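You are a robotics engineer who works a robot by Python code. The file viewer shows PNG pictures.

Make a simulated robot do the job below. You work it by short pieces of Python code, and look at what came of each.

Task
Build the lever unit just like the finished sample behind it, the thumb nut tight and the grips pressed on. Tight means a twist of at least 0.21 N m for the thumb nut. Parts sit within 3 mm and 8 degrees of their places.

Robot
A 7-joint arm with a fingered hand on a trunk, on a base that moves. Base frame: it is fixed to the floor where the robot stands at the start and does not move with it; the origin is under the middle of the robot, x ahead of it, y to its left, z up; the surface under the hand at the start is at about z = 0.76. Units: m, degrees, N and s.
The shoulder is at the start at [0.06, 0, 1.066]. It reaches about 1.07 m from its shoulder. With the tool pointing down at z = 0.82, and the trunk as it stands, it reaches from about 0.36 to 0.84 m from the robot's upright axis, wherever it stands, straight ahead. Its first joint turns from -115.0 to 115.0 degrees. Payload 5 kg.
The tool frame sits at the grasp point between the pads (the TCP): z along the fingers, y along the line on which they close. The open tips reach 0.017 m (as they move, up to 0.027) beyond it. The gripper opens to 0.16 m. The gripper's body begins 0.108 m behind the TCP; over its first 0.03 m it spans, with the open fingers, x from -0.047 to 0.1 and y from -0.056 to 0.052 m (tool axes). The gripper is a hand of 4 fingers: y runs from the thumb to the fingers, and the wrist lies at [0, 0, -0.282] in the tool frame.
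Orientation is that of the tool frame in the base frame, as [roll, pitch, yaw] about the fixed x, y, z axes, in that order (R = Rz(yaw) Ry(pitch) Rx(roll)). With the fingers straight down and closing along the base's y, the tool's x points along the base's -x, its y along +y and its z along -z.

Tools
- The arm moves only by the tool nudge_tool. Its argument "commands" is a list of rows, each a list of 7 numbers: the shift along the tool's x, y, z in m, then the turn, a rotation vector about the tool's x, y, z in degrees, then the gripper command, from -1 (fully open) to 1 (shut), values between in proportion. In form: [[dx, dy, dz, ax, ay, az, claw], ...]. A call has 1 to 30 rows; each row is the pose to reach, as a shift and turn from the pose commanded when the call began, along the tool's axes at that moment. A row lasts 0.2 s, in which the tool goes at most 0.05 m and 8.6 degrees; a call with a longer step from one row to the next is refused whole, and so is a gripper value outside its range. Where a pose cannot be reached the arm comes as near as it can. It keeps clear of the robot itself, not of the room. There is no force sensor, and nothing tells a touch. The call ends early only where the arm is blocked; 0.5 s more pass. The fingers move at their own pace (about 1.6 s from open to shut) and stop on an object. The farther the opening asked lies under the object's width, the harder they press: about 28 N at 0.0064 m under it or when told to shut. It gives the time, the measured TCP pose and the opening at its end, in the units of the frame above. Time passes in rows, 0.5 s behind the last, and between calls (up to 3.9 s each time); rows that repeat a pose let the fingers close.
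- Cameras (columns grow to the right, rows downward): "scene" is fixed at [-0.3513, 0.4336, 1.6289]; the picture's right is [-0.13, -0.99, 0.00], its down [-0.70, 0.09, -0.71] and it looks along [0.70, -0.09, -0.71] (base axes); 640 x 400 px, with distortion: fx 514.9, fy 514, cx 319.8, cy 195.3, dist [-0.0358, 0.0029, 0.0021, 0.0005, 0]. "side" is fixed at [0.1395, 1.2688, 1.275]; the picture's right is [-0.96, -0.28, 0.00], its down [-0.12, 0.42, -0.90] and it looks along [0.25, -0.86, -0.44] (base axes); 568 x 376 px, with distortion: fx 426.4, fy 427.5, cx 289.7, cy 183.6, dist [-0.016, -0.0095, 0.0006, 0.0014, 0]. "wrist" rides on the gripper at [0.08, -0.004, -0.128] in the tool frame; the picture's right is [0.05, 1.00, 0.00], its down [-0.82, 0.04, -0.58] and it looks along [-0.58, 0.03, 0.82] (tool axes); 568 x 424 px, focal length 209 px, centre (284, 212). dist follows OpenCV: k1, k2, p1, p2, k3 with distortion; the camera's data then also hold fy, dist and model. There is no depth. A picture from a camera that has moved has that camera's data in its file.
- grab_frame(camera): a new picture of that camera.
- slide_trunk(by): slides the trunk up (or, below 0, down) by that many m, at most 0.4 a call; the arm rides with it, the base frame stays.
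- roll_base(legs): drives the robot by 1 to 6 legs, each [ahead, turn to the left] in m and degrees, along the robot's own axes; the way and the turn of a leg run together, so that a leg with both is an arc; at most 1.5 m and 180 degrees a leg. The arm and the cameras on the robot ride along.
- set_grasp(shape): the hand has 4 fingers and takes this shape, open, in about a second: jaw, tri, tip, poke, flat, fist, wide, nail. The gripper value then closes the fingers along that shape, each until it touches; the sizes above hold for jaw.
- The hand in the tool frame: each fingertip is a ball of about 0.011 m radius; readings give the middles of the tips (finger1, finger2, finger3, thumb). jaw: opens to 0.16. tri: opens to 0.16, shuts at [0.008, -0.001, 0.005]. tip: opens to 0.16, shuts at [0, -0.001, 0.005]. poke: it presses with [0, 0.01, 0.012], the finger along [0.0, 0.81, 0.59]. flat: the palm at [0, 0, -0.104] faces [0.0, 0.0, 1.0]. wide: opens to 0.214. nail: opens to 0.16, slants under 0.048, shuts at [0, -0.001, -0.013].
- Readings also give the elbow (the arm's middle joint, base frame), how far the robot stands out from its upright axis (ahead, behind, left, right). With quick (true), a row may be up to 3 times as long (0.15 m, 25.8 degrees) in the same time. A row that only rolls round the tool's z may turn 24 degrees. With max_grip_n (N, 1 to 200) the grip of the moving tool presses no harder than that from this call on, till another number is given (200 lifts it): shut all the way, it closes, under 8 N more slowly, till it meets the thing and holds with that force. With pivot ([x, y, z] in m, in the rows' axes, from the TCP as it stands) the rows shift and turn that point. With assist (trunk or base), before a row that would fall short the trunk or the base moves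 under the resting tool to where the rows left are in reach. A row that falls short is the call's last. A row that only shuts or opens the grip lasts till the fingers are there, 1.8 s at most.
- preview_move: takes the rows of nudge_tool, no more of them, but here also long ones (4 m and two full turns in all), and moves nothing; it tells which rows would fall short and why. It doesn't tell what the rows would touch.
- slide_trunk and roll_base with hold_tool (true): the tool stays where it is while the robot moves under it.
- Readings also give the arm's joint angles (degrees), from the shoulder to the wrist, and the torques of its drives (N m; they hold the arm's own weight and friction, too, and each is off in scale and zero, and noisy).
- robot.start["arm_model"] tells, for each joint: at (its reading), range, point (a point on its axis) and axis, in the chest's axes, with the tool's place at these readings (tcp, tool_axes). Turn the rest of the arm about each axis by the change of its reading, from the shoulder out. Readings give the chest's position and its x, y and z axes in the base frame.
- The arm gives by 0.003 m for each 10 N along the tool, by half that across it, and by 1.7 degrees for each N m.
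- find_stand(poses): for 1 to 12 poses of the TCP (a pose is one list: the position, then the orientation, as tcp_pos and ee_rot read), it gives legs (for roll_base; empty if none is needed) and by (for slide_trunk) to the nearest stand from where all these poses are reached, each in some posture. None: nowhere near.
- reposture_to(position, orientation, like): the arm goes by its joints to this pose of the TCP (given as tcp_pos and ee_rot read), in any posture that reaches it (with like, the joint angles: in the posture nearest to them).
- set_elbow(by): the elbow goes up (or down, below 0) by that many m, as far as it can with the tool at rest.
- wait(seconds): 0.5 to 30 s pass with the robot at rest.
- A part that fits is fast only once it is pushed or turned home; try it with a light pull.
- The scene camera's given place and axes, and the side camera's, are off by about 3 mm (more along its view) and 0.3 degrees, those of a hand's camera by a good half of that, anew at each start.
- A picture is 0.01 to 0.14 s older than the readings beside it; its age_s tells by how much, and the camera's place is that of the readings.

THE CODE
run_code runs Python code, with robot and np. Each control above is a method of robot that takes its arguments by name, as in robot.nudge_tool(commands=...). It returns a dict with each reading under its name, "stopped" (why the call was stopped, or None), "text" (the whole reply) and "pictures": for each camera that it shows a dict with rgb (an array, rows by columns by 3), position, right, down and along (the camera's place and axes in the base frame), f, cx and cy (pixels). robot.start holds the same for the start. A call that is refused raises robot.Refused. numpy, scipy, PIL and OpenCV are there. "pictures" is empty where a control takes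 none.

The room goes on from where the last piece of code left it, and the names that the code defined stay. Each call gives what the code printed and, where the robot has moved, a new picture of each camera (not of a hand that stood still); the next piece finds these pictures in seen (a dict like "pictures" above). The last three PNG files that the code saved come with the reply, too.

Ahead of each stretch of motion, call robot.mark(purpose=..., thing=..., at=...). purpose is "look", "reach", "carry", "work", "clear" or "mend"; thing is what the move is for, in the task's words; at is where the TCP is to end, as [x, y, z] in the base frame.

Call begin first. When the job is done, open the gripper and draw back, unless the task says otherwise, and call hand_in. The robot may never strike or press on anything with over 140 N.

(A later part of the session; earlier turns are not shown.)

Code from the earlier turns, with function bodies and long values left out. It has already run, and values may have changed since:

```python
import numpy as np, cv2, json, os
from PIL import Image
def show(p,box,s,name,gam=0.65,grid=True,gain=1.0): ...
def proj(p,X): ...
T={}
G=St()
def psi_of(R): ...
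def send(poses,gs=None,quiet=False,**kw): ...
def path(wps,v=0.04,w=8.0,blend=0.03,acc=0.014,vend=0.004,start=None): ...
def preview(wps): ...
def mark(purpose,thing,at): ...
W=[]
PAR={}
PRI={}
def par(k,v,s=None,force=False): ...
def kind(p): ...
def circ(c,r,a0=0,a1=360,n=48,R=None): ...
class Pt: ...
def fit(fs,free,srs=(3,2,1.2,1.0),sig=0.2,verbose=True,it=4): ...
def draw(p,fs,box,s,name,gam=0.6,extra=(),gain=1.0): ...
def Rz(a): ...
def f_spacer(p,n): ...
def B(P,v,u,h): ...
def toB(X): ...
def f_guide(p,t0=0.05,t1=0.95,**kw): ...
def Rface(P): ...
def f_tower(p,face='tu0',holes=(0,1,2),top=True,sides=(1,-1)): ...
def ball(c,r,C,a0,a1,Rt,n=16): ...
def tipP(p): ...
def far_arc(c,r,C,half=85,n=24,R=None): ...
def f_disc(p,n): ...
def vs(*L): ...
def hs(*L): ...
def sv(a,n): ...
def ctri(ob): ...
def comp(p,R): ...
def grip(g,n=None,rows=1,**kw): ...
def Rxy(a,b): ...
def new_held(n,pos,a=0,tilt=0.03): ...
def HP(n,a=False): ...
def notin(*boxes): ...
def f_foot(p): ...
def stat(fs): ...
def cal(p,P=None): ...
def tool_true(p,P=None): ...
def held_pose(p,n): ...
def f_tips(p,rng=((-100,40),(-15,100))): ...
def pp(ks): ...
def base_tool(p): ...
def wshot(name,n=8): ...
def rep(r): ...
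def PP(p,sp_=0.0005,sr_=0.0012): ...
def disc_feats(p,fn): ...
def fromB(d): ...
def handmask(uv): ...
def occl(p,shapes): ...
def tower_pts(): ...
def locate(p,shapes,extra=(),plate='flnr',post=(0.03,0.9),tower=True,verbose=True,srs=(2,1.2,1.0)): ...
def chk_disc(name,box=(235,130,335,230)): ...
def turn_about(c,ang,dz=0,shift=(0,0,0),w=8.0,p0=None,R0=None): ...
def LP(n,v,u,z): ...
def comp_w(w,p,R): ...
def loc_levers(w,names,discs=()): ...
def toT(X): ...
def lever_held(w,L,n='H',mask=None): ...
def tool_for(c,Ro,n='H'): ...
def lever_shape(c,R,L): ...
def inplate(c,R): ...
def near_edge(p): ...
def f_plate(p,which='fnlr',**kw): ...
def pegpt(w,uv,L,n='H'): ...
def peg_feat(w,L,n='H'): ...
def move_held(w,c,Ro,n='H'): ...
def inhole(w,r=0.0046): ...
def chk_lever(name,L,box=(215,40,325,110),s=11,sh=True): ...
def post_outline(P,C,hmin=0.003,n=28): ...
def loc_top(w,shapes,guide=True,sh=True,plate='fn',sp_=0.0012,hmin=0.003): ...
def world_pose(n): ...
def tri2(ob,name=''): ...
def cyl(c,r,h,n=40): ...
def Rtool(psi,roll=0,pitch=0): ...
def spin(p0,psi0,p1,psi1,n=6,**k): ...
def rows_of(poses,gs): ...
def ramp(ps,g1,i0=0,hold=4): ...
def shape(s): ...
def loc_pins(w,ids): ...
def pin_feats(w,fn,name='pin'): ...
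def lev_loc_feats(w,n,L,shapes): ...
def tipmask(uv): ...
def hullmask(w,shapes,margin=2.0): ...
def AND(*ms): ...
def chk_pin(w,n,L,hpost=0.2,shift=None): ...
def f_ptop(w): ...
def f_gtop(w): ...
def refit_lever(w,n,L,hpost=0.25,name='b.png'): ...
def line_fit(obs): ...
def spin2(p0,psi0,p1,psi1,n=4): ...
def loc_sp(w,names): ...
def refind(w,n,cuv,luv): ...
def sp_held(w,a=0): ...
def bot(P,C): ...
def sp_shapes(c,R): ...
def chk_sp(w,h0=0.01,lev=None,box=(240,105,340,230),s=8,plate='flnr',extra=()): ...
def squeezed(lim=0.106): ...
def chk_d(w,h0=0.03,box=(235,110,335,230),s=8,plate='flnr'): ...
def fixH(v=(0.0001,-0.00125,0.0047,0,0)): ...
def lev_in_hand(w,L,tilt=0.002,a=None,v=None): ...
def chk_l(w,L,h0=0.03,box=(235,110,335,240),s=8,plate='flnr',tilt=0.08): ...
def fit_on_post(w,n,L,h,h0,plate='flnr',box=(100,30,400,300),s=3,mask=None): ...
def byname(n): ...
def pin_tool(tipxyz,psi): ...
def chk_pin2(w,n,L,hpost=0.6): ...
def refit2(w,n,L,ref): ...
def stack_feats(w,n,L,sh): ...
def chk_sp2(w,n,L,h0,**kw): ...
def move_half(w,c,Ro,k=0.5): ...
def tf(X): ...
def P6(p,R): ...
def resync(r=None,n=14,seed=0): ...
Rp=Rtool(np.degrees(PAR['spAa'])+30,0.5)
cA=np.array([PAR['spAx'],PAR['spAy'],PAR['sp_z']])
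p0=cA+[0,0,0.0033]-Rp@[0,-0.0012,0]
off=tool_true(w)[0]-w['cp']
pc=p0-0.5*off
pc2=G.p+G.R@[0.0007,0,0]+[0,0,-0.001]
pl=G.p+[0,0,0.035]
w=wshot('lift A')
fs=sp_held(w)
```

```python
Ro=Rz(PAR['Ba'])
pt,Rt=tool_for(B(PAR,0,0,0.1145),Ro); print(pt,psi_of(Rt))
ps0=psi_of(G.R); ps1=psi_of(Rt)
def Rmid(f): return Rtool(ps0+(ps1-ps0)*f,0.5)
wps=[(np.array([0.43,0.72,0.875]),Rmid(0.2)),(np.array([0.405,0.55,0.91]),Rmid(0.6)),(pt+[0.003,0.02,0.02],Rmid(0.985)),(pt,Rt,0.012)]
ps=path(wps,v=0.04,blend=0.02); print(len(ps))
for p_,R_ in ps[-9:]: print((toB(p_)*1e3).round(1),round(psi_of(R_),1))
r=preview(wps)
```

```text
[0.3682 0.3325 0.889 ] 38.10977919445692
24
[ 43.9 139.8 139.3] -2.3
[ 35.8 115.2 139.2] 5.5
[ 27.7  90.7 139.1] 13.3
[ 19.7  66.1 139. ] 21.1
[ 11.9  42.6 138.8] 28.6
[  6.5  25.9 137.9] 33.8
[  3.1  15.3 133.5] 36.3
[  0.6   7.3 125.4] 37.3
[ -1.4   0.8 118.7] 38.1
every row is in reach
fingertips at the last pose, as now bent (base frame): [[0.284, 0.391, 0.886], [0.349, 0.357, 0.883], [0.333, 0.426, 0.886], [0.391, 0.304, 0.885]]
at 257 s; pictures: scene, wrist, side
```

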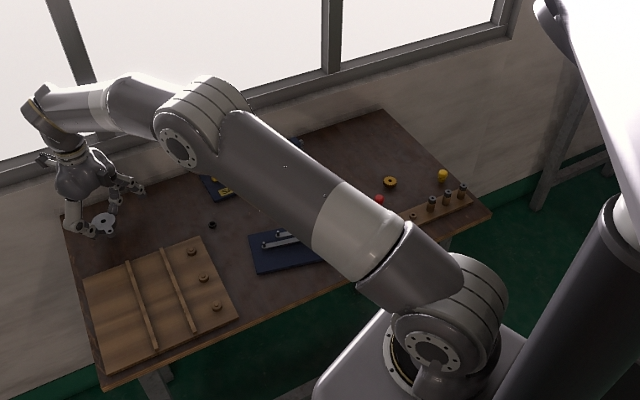

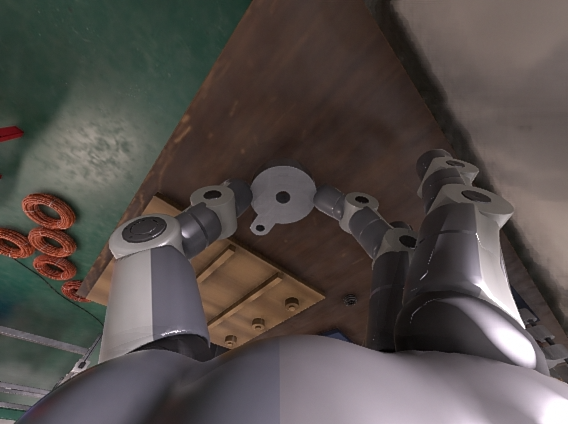

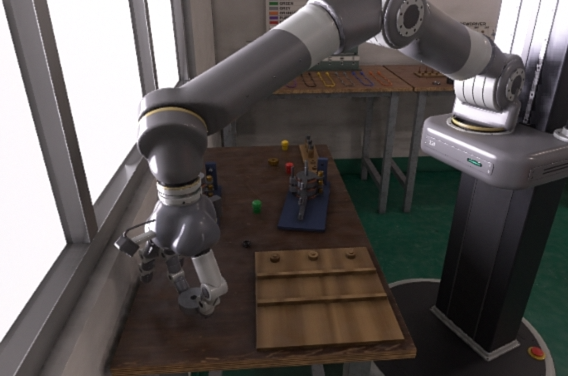

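```python
mark('carry','spacer',B(PAR,0,0,0.073))
r=send(ps)
w=wshot('A over post')
chk_sp2(w,'M3','LSl',0.057)
```

```text
t 262.0 stopped None tcp [0.3678 0.3313 0.8882] err mm [-0.38 -1.26 -0.77] rot err [-0.09  0.22  0.08] psi 38.18 w 0.0451
  tips [[0.0298, 0.0978, 0.0046], [-0.0002, 0.0314, 0.0063], [-0.0297, 0.0956, 0.0043], [-0.0006, -0.0357, 0.0044]]
  q [49.3, 11.7, 22.6, 127.6, -18.4, 48.6, -121.2] tau [-0.01, -14.77, 1.28, -5.66, 0.23, 0.17, -0.08] chest z 1.0656
Hx=-1.07±0.17  Hy=-1.50±0.04  Hz=4.36±0.31  Hp=-10.59±3.82  Hq=5.21±5.11  Ha=-519.97±2.41
A over post_dx=0.87±0.17  A over post_dy=1.17±0.10  A over post_dz=-1.30±0.40  A over post_rx=0.16±1.10  A over post_ry=-0.48±1.15  A over post_rz=-0.66±1.14
A over post/plf n10 0.49(0.45); A over post/pll n1 0.74(-0.74); A over post/guide n0 0.00(0.00); A over post/post n0 0.00(0.00); A over post/mhub n20 0.36(0.35); A over post/marm_ n0 0.00(0.00); A over post/peg n0 0.00(0.00); A over post/th0 n12 0.33(-0.26); A over post/th1 n10 0.28(-0.28); A over post/th2 n16 0.39(-0.30)
top v,u,h [  0.77  -0.06 112.27] tilt [0.12 0.07] yaw -0.14
bottom [ 0.74 -0.08 98.27] lug bottom [35.83 -0.16 98.2 ] guide_v 35.0 true-cmd [ 0.4919 -0.0961 -2.0708]
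at 262 s; pictures: scene, wrist, side, a.png, b.png
```

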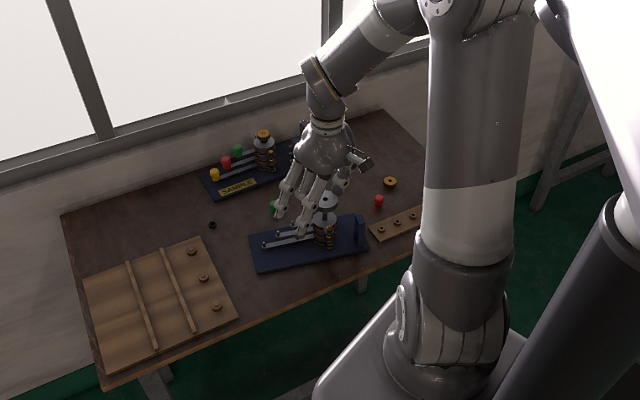

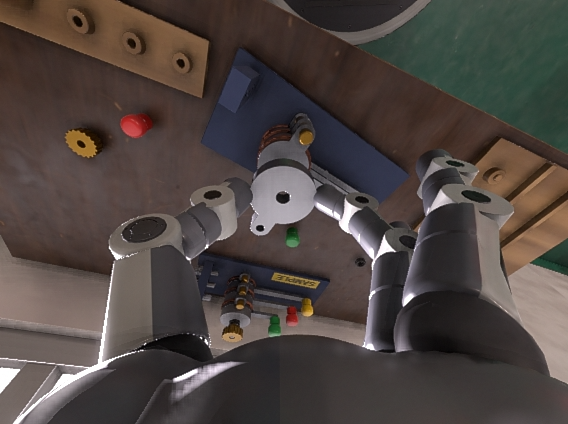

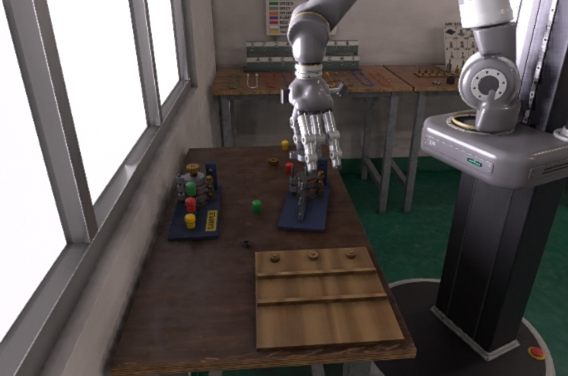

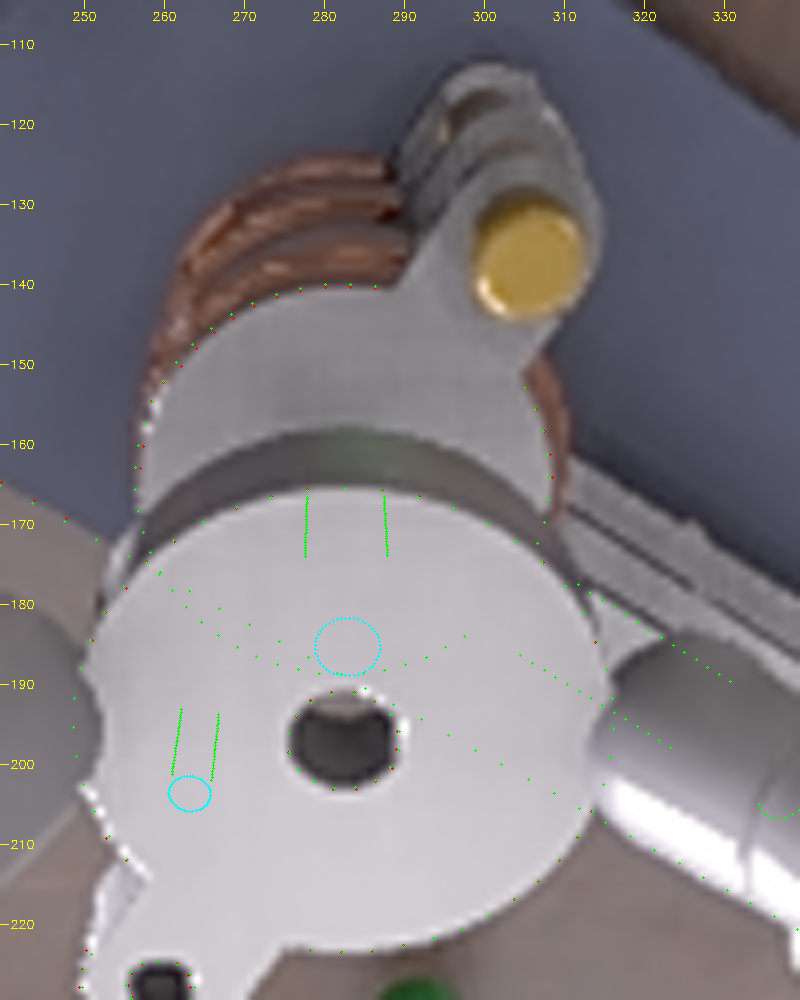

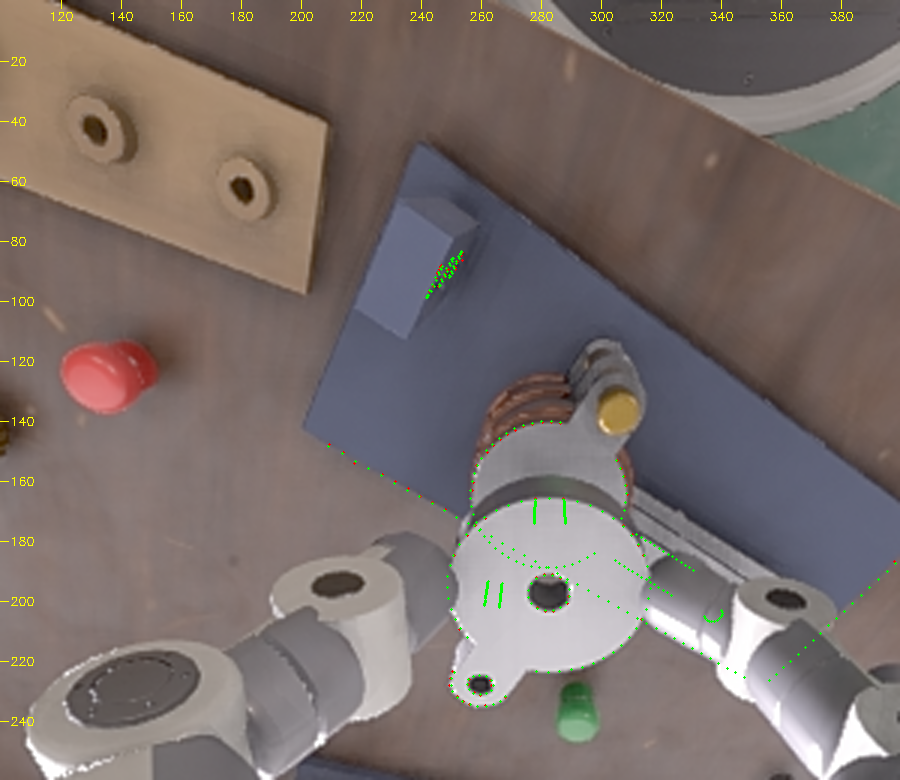

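```python
c,R=held_pose(w,'H')(PAR)
ex=stack_feats(w,'M3','LSl',sp_shapes(c,R))[:1]+f_tower(w,top=True,sides=())
chk_sp(w,h0=0.057,plate='flr',extra=ex)
```

```text
Hx=-1.07±0.17  Hy=-1.50±0.04  Hz=4.36±0.31  Hp=-10.59±3.82  Hq=5.21±5.11  Ha=-519.97±2.41
A over post_dx=0.79±0.15  A over post_dy=0.51±0.07  A over post_dz=-0.04±0.27  A over post_rx=3.39±0.82  A over post_ry=0.06±1.11  A over post_rz=0.24±1.03
A over post/plf n10 0.19(0.18); A over post/pll n2 0.06(-0.06); A over post/plr n11 0.14(-0.13); A over post/guide n0 0.00(0.00); A over post/post n0 0.00(0.00); A over post/mhub n20 0.25(0.20); A over post/th0 n15 0.37(-0.07); A over post/th1 n12 0.69(0.12); A over post/th2 n15 0.98(0.21); A over post/ttoptu0 n10 0.28(0.28); A over post/ttoptu1 n10 0.06(0.06)
top v,u,h [  0.59  -0.68 113.52] tilt [ 0.12 -0.12] yaw -0.09
bottom [ 0.56 -0.65 99.52] lug bottom [35.65 -0.7  99.45] guide_v 35.0 true-cmd [ 0.4096 -0.7493 -0.8143]
at 262 s; pictures: a.png, b.png
```

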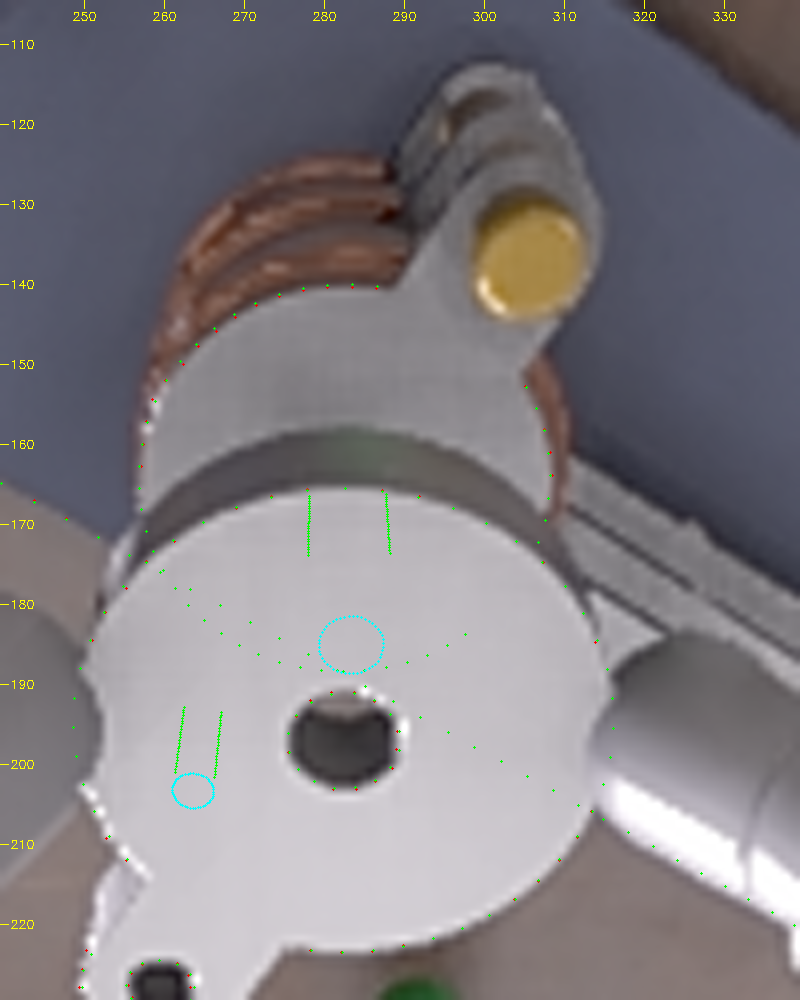

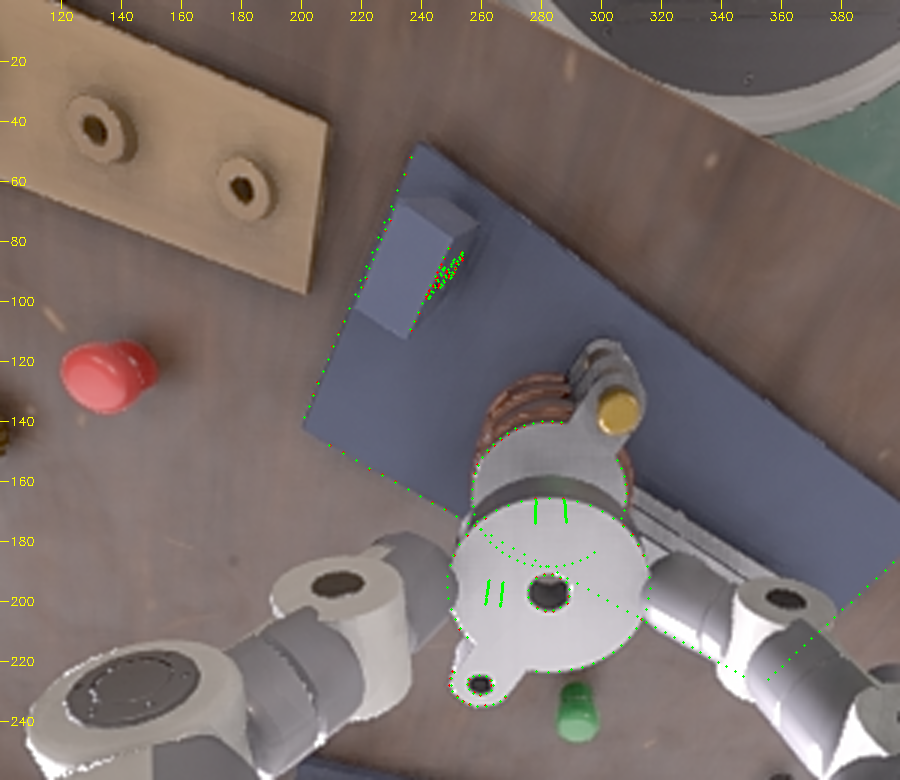

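```python
p1,R1=move_half(w,B(PAR,0,0,0.0945),Ro,0.7)
r=send(path([(np.r_[p1[:2],G.p[2]-0.003],R1,0.004),(p1,R1,0.006)],v=0.006,blend=0))
w=wshot('A on thread')
def chkA(w,h0=0.057):
    c,R=held_pose(w,'H')(PAR)
    ex=stack_feats(w,'M3','LSl',sp_shapes(c,R))[:1]+f_tower(w,holes=(),top=True,sides=())
    chk_sp(w,h0=h0,plate='flr',extra=ex)
chkA(w)
```

```text
t 263.1 stopped None tcp [0.3684 0.3315 0.8687] err mm [ 0.71 -1.39 -0.96] rot err [ 0.06 -0.13 -0.16] psi 38.04 w 0.0451
  tips [[0.0298, 0.0978, 0.0046], [-0.0002, 0.0314, 0.0063], [-0.0297, 0.0956, 0.0043], [-0.0006, -0.0357, 0.0044]]
  q [48.3, 13.8, 22.0, 128.8, -19.2, 44.6, -118.2] tau [-0.28, -16.14, 1.34, -5.29, 0.24, 0.16, -0.08] chest z 1.0656
Hx=-0.95±0.17  Hy=-1.48±0.04  Hz=4.13±0.31  Hp=-12.91±3.73  Hq=9.94±4.99  Ha=-519.03±2.38
A on thread_dx=-0.41±0.21  A on thread_dy=0.16±0.06  A on thread_dz=-0.49±0.32  A on thread_rx=0.54±1.07  A on thread_ry=0.19±1.11  A on thread_rz=0.51±1.08
A on thread/plf n8 0.05(0.00); A on thread/pll n0 0.00(0.00); A on thread/plr n12 0.35(-0.35); A on thread/guide n0 0.00(0.00); A on thread/post n0 0.00(0.00); A on thread/mhub n14 0.20(0.05); A on thread/ttoptu0 n10 0.07(-0.03); A on thread/ttoptu1 n10 0.06(0.02)
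top v,u,h [-0.19 -0.75 93.86] tilt [-0.17  0.32] yaw -0.17
bottom [-0.15 -0.83 79.86] lug bottom [34.94 -0.93 79.96] guide_v 35.0 true-cmd [ 0.2991 -1.2309 -1.4506]
at 263 s; pictures: scene, wrist, side, a.png, b.png
```

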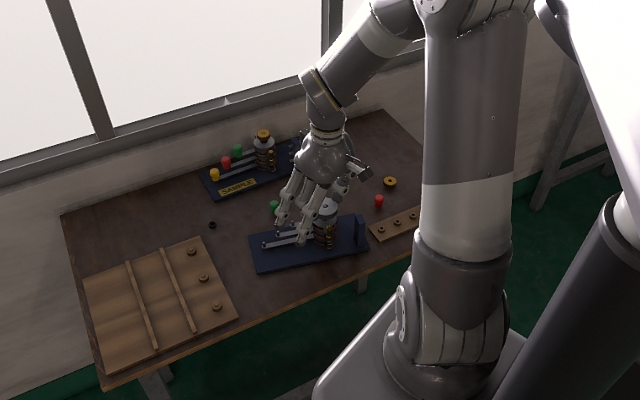

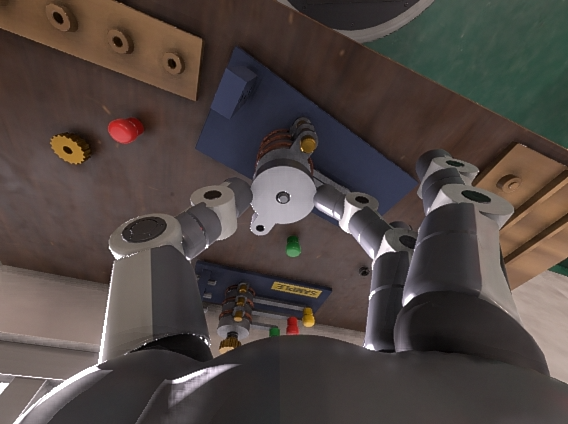

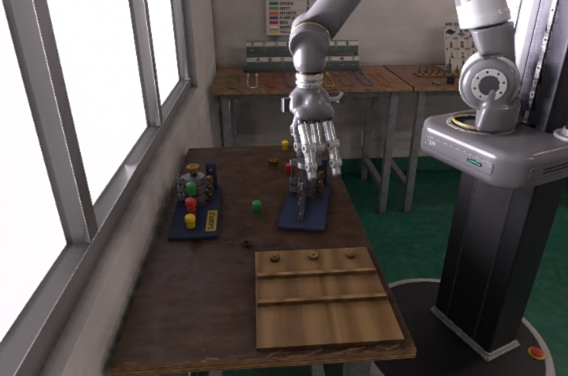

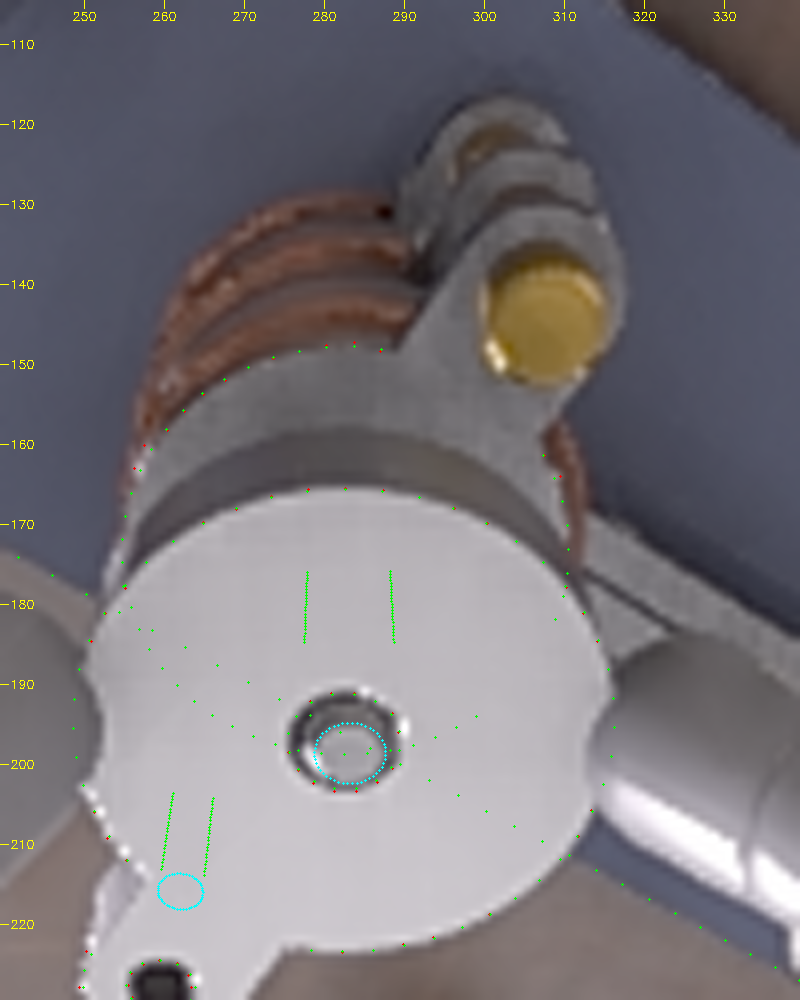

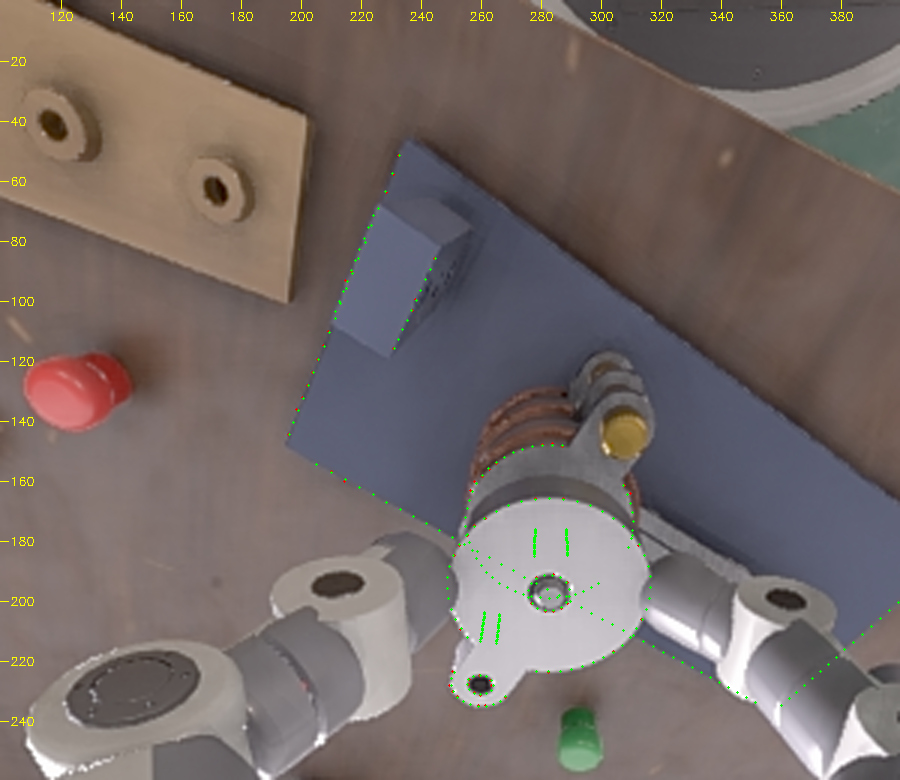

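```python
p1,R1=move_held(w,B(PAR,0,0,0.0795),Ro)
print((p1-G.p)*1e3)
r=send(path([(np.r_[p1[:2],G.p[2]-0.001],R1,0.003),(p1,R1,0.004)],v=0.004,blend=0))
w=wshot('A on guide')
chkA(w)
```

```text
[  0.0917   0.7439 -14.3462]
t 264.1 stopped None tcp [0.3684 0.3331 0.8554] err mm [ 0.71 -0.5   0.08] rot err [-0.03  0.05  0.06] psi 38.43 w 0.0449
  tips [[0.0298, 0.0978, 0.0046], [-0.0002, 0.0314, 0.0063], [-0.0297, 0.0956, 0.0043], [-0.0006, -0.0357, 0.0044]]
  q [48.0, 15.8, 21.7, 128.9, -19.3, 42.6, -117.5] tau [-0.42, -16.33, 1.57, -4.72, 0.33, 0.07, -0.1] chest z 1.0656
Hx=-1.11±0.17  Hy=-1.51±0.04  Hz=4.55±0.32  Hp=-12.34±3.82  Hq=3.70±5.16  Ha=-518.25±2.36
A on guide_dx=-0.50±0.27  A on guide_dy=-0.08±0.05  A on guide_dz=-0.55±0.32  A on guide_rx=0.67±1.08  A on guide_ry=0.03±1.13  A on guide_rz=-0.03±1.09
A on guide/plf n5 0.12(-0.01); A on guide/pll n0 0.00(0.00); A on guide/plr n11 0.54(-0.52); A on guide/guide n0 0.00(0.00); A on guide/post n0 0.00(0.00); A on guide/mhub n8 0.16(0.11); A on guide/ttoptu0 n10 0.03(0.02); A on guide/ttoptu1 n10 0.08(-0.02)
top v,u,h [ 0.15  0.72 80.07] tilt [-0.11 -0.16] yaw 0.24
bottom [ 0.18  0.76 66.07] lug bottom [35.27  0.91 66.13] guide_v 35.0 true-cmd [ 0.2079 -0.5779 -0.4629]
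at 264 s; pictures: scene, wrist, side, a.png, b.png
```

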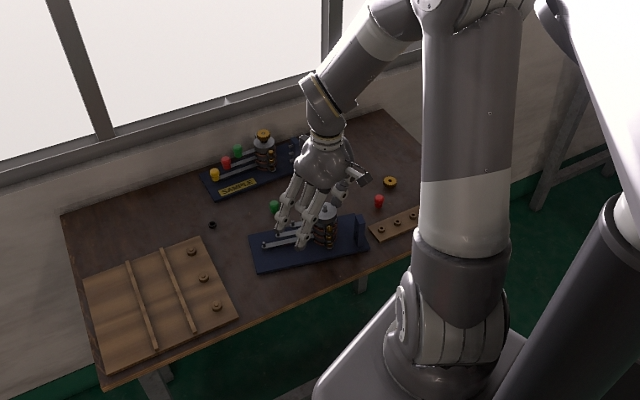

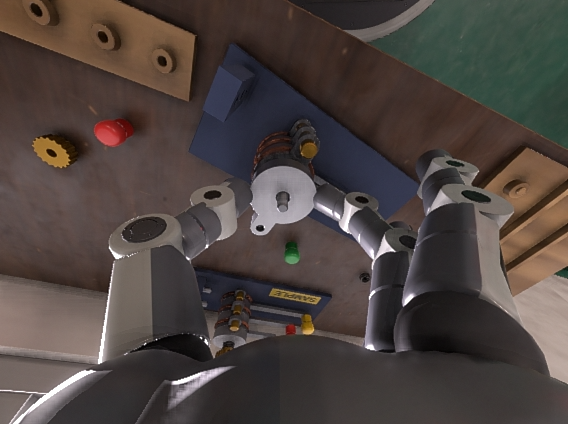

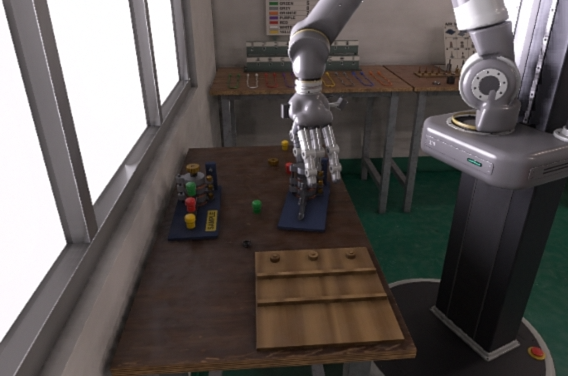

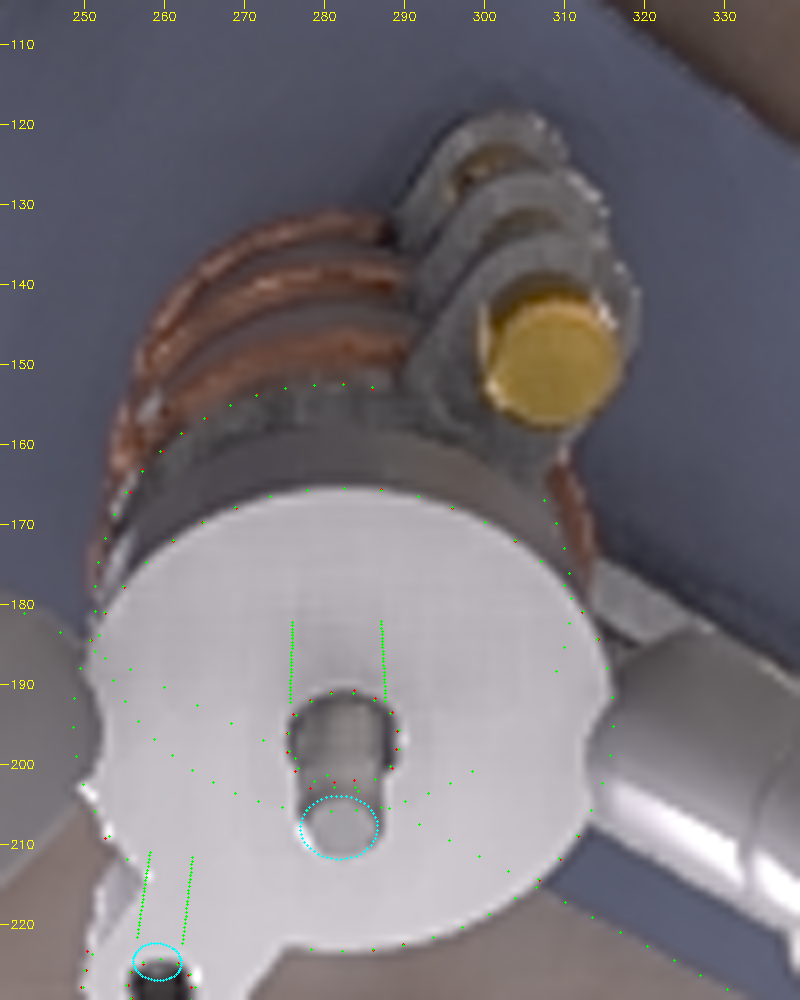

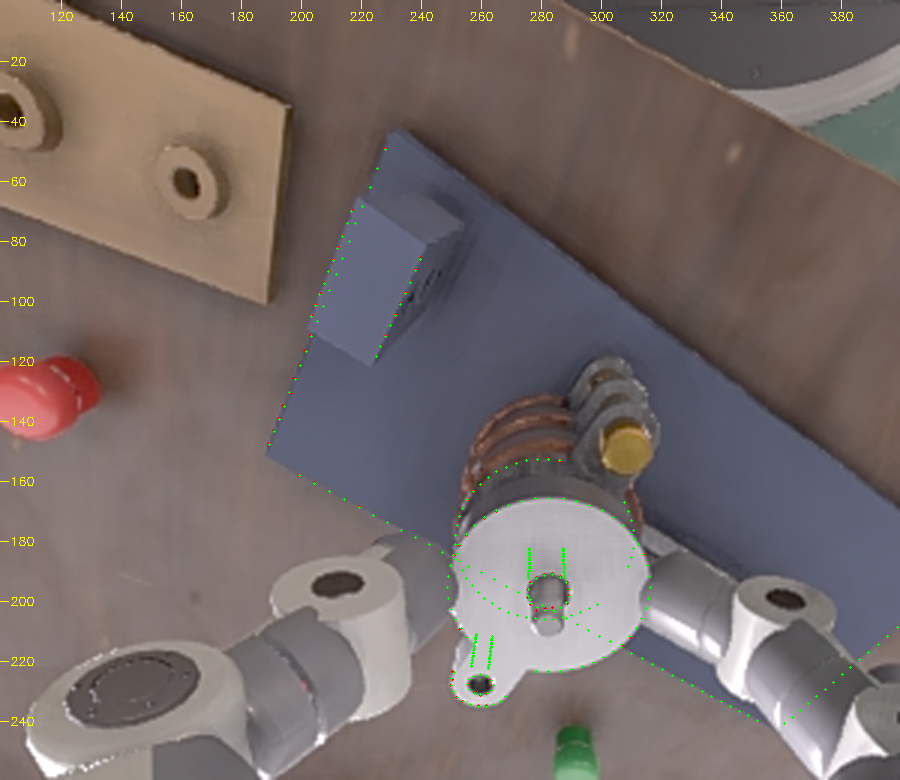

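```python
p1,R1=move_half(w,B(PAR,0,0,0.0688),Ro,0.6)
print((p1-G.p)*1e3)
p1=G.p+np.r_[0.5*(p1-G.p)[:2],(p1-G.p)[2]]
r=send(path([(p1,R1,0.004)],v=0.004,blend=0,vend=0.002))
w=wshot('A down')
chkA(w)
```

```text
[  0.0456  -0.9482 -11.45  ]
t 265.0 stopped None tcp [0.3683 0.3333 0.8433] err mm [ 0.58  0.12 -0.58] rot err [0.19 0.04 0.27] psi 38.40 w 0.0449
  tips [[0.0298, 0.0978, 0.0046], [-0.0002, 0.0314, 0.0063], [-0.0297, 0.0956, 0.0043], [-0.0006, -0.0357, 0.0044]]
  q [47.5, 17.3, 21.1, 129.2, -19.8, 40.6, -116.0] tau [-0.19, -16.33, 1.43, -4.3, 0.26, 0.12, -0.06] chest z 1.0656
Hx=-1.14±0.17  Hy=-1.40±0.04  Hz=4.55±0.31  Hp=-22.50±3.95  Hq=-4.52±5.26  Ha=-519.38±2.37
A down_dx=0.20±0.38  A down_dy=-0.24±0.07  A down_dz=-0.22±0.35  A down_rx=0.61±1.05  A down_ry=0.12±1.19  A down_rz=0.33±1.08
A down/plf n4 0.05(0.05); A down/pll n0 0.00(0.00); A down/plr n11 0.38(-0.26); A down/guide n0 0.00(0.00); A down/post n0 0.00(0.00); A down/mhub n0 0.00(0.00); A down/ttoptu0 n10 0.05(0.04); A down/ttoptu1 n10 0.08(0.01)
top v,u,h [ 0.71  0.74 68.28] tilt [-0.74  0.05] yaw 0.16
bottom [ 0.89  0.72 54.28] lug bottom [35.97  0.82 54.73] guide_v 35.0 true-cmd [ 0.7809 -0.1191 -0.7978]
at 265 s; pictures: scene, wrist, side, a.png, b.png
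```

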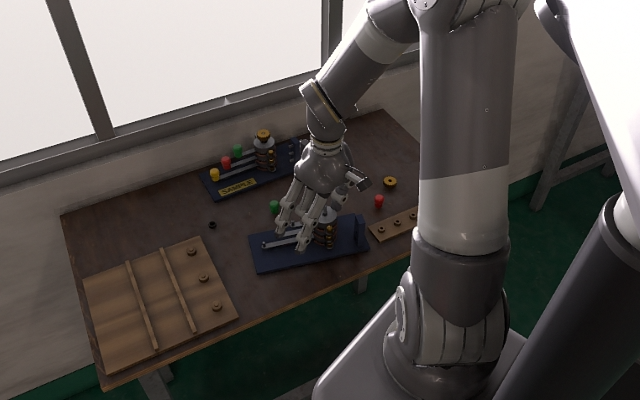

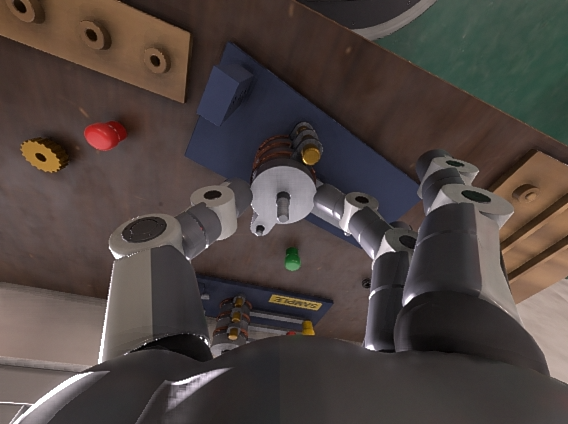

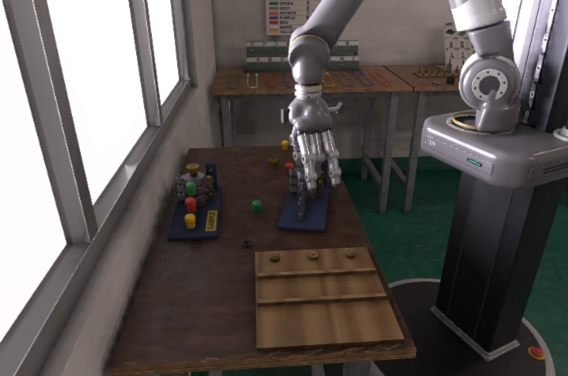

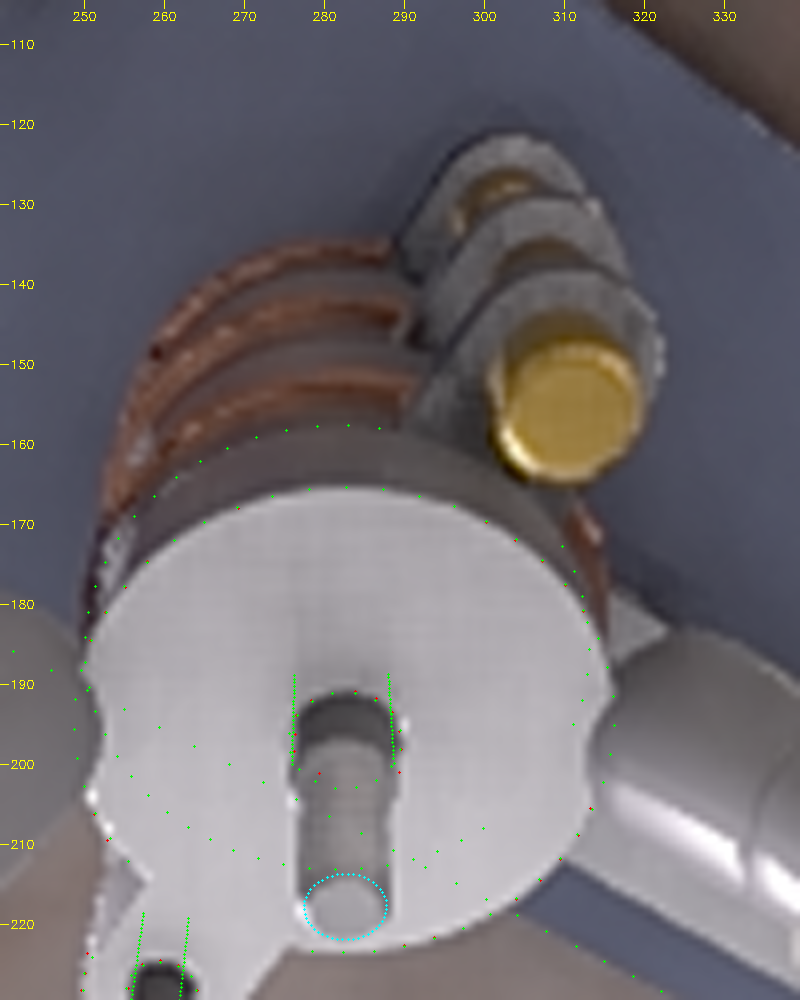

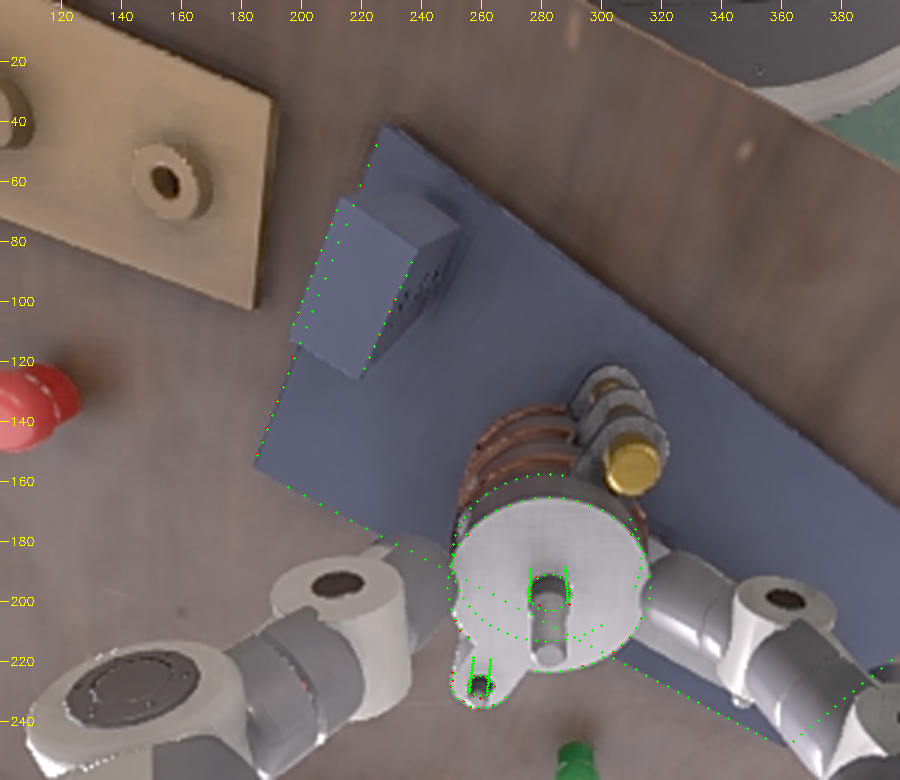

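```python
print(T)
def crop_at(p,X,half=18,s=10,gam=0.5,gain=1.0):
    uv=proj(cal(p),np.array([X]))[0]; x0,y0=int(uv[0])-half,int(uv[1])-half
    H_,W_=p['rgb'].shape[:2]
    if x0<0 or y0<0 or x0+2*half>W_ or y0+2*half>H_: return None
    a=show(p,(x0,y0,x0+2*half,y0+2*half),s,None,gam=gam,gain=gain)
    cv2.putText(a,str(p.get('name',kind(p)))+' %.2f'%np.linalg.norm(cal(p)['position']-X),(5,a.shape[0]-8),0,0.5,(0,255,0),1); return a
def sheet(ims,name,nc=4):
    ims=[i for i in ims if i is not None]
    while len(ims)%nc: ims.append(np.zeros_like(ims[0]))
    Image.fromarray(np.vstack([np.hstack(ims[i:i+nc]) for i in range(0,len(ims),nc)])).save(name)
def near_views(X,n=12,Ws=None):
    out=[]
    for p in (Ws or W):
        try: q=cal(p)
        except Exception: continue
        d=X-q['position']
        if d@q['along']<=0.03: continue
        uv=proj(q,np.array([X]))[0]
        if not(15<uv[0]<553 and 15<uv[1]<330): continue
        out.append((d@q['along'],p))
    out.sort(key=lambda t:t[0]); return [p for _,p in out[:n]]
Xs=np.array([0.435,0.574,0.768])
vs=near_views(Xs,24)
sheet([crop_at(p,Xs,18,7,0.45,1.3) for p in vs],'a.png',6)
```

```text
{'nut': array([0.5149, 0.1535, 0.7741]), 'red': array([0.4525, 0.1941, 0.7858]), 'yel': array([0.517 , 0.0239, 0.7864]), 'adj1': array([0.4177, 0.0833, 0.8076]), 'adj2': array([0.4334, 0.0423, 0.8076]), 'adj3': array([0.4491, 0.0011, 0.8075]), 'pin1': array([0.3704, 0.2066, 0.7885]), 'pin2': array([0.3853, 0.1672, 0.7885]), 'pin3': array([0.4005, 0.1282, 0.7886]), 'post_top': array([0.3678, 0.3322, 0.8636]), 'post_bot': array([0.3689, 0.3316, 0.7668]), 'guide_top': array([0.4032, 0.3372, 0.845 ]), 'guide_bot': array([0.4035, 0.3364, 0.7672]), 'pl_FL': array([0.3913, 0.4977, 0.7689]), 'pl_NL': array([0.2867, 0.4813, 0.7681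]), 'pl_FR': array([0.4285, 0.2545, 0.7658]), 'pl_NR': array([0.3219, 0.2402, 0.7681]), 'd1': array([0.3591, 0.6156, 0.7796]), 'd2': array([0.2882, 0.5886, 0.7794]), 'd3': array([0.2169, 0.5616, 0.7793]), 'LS': array([0.3457, 0.6827, 0.7809]), 'LSlug': array([0.3119, 0.6698, 0.7808]), 'LL': array([0.2738, 0.6552, 0.781 ]), 'LLlug': array([0.24  , 0.6426, 0.7806]), 'LM': array([0.202 , 0.6278, 0.7805]), 'LMlug': array([0.1681, 0.615 , 0.78  ]), 'LStip': array([0.3223, 0.7461, 0.7916]), 'LLtip': array([0.2273, 0.7785, 0.7913]), 'LMtip': array([0.1662, 0.7211, 0.7917]), 'spA': array([0.4367, 0.8012, 0.7735]), 'spAlug': array([0.4066, 0.7832, 0.7733]), 'sleeve': array([0.4351, 0.5743, 0.7679]), 'spC': array([0.6904, 0.2041, 0.7727]), 'S_nut': array([0.6194, 0.4442, 0.8649]), 'S_guide': array([0.6516, 0.4569, 0.841 ]), 'S_pin3': array([0.5858, 0.43  , 0.8365]), 'S_green': array([0.5929, 0.5068, 0.8523]), 'S_red': array([0.5804, 0.5365, 0.8293]), 'S_yel': array([0.5683, 0.5662, 0.8062]), 'S_plNL': array([0.5048, 0.5691, 0.7679]), 'S_plFL': array([0.6015, 0.61  , 0.7668]), 'S_plNR': array([0.5979, 0.3441, 0.7674]), 'spB': array([0.5821, 0.2589, 0.7718]), 'spBlug': array([0.555 , 0.2807, 0.772 ]), 'spClug': array([0.6824, 0.2382, 0.7727]), 'green': array([0.4639, 0.4336, 0.7867])}
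Traceback (most recent call last):
  File "code173", line 24, in <module>
    vs=near_views(Xs,24)
  File "code173", line 18, in near_views
    if d@q['along']<=0.03: continue
         ~^^^^^^^^^
KeyError: 'along'
at 265 s; pictures: none, as the robot has not moved
```

```python
print(cal(w).keys())
```

```text
dict_keys(['f', 'cx', 'cy', 'position', 'R'])
at 265 s; pictures: none, as the robot has not moved
```

```python
def near_views(X,n=12,Ws=None,vmax=335):
    out=[]
    for p in (Ws or W):
        q=cal(p); d=X-q['position']; z=d@q['R'][2]
        if z<=0.03: continue
        uv=proj(q,np.array([X]))[0]
        if not(18<uv[0]<550 and 18<uv[1]<vmax): continue
        out.append((z,p))
    out.sort(key=lambda t:t[0]); return [p for _,p in out[:n]]
vs=near_views(Xs,24)
sheet([crop_at(p,Xs,18,7,0.45,1.3) for p in vs],'a.png',6)
```

```text
at 265 s; pictures: a.png
```

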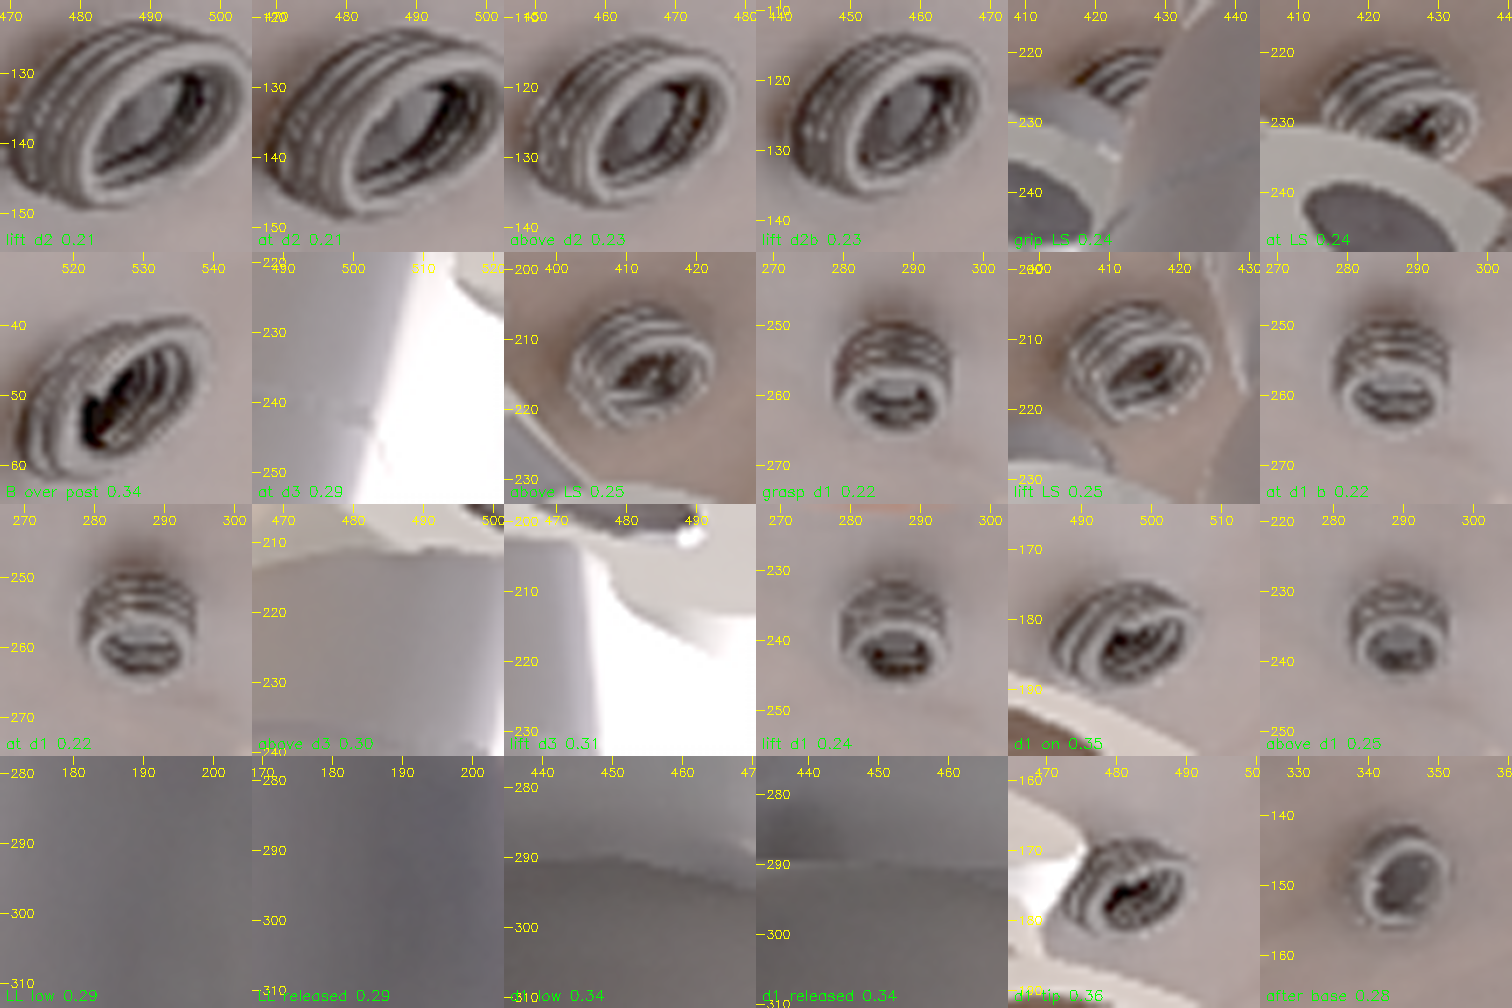

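```python
ob=[(byname('at d2'),(488.2,136.3)),(byname('above d2'),(466.2,125.5)),(byname('at d1'),(288.7,259.6)),(byname('above d1'),(289.3,238)),(byname('above LS'),(413.8,215.5)),(byname('after base'),(345.0,149.7))]
Xs=tri2(ob,'spring top')
for k,v in zip('xyz',Xs): par('Sg'+k,v,None,True)
par('sg_ro',0.008,None,True); par('sg_ri',0.0053,None,True)
names=['at d2','above d2','lift d2b','at d1','above d1','above LS','lift LS','after base']
ims=[]
for n in names:
    p=byname(n); uv=proj(cal(p),[Xs])[0]; x0,y0=int(uv[0])-22,int(uv[1])-22
    a=draw(p,[],(x0,y0,x0+44,y0+44),8,None,gam=0.45,gain=1.3,extra=[circ(Xs,0.008,n=30)[0],circ(Xs,0.0055,n=24)[0],circ(np.r_[Xs[:2],0.7603],0.008,n=30)[0]]); ims.append(a)
sheet(ims,'a.png',4)
```

```text
spring top [0.4368 0.574  0.7678] [ 0.6 -0.6  0.7 -0.1 -2.1 -0.5  0.2 -0.6 -0.6 -0.1 -0.2  0.1]
at 265 s; pictures: a.png
```

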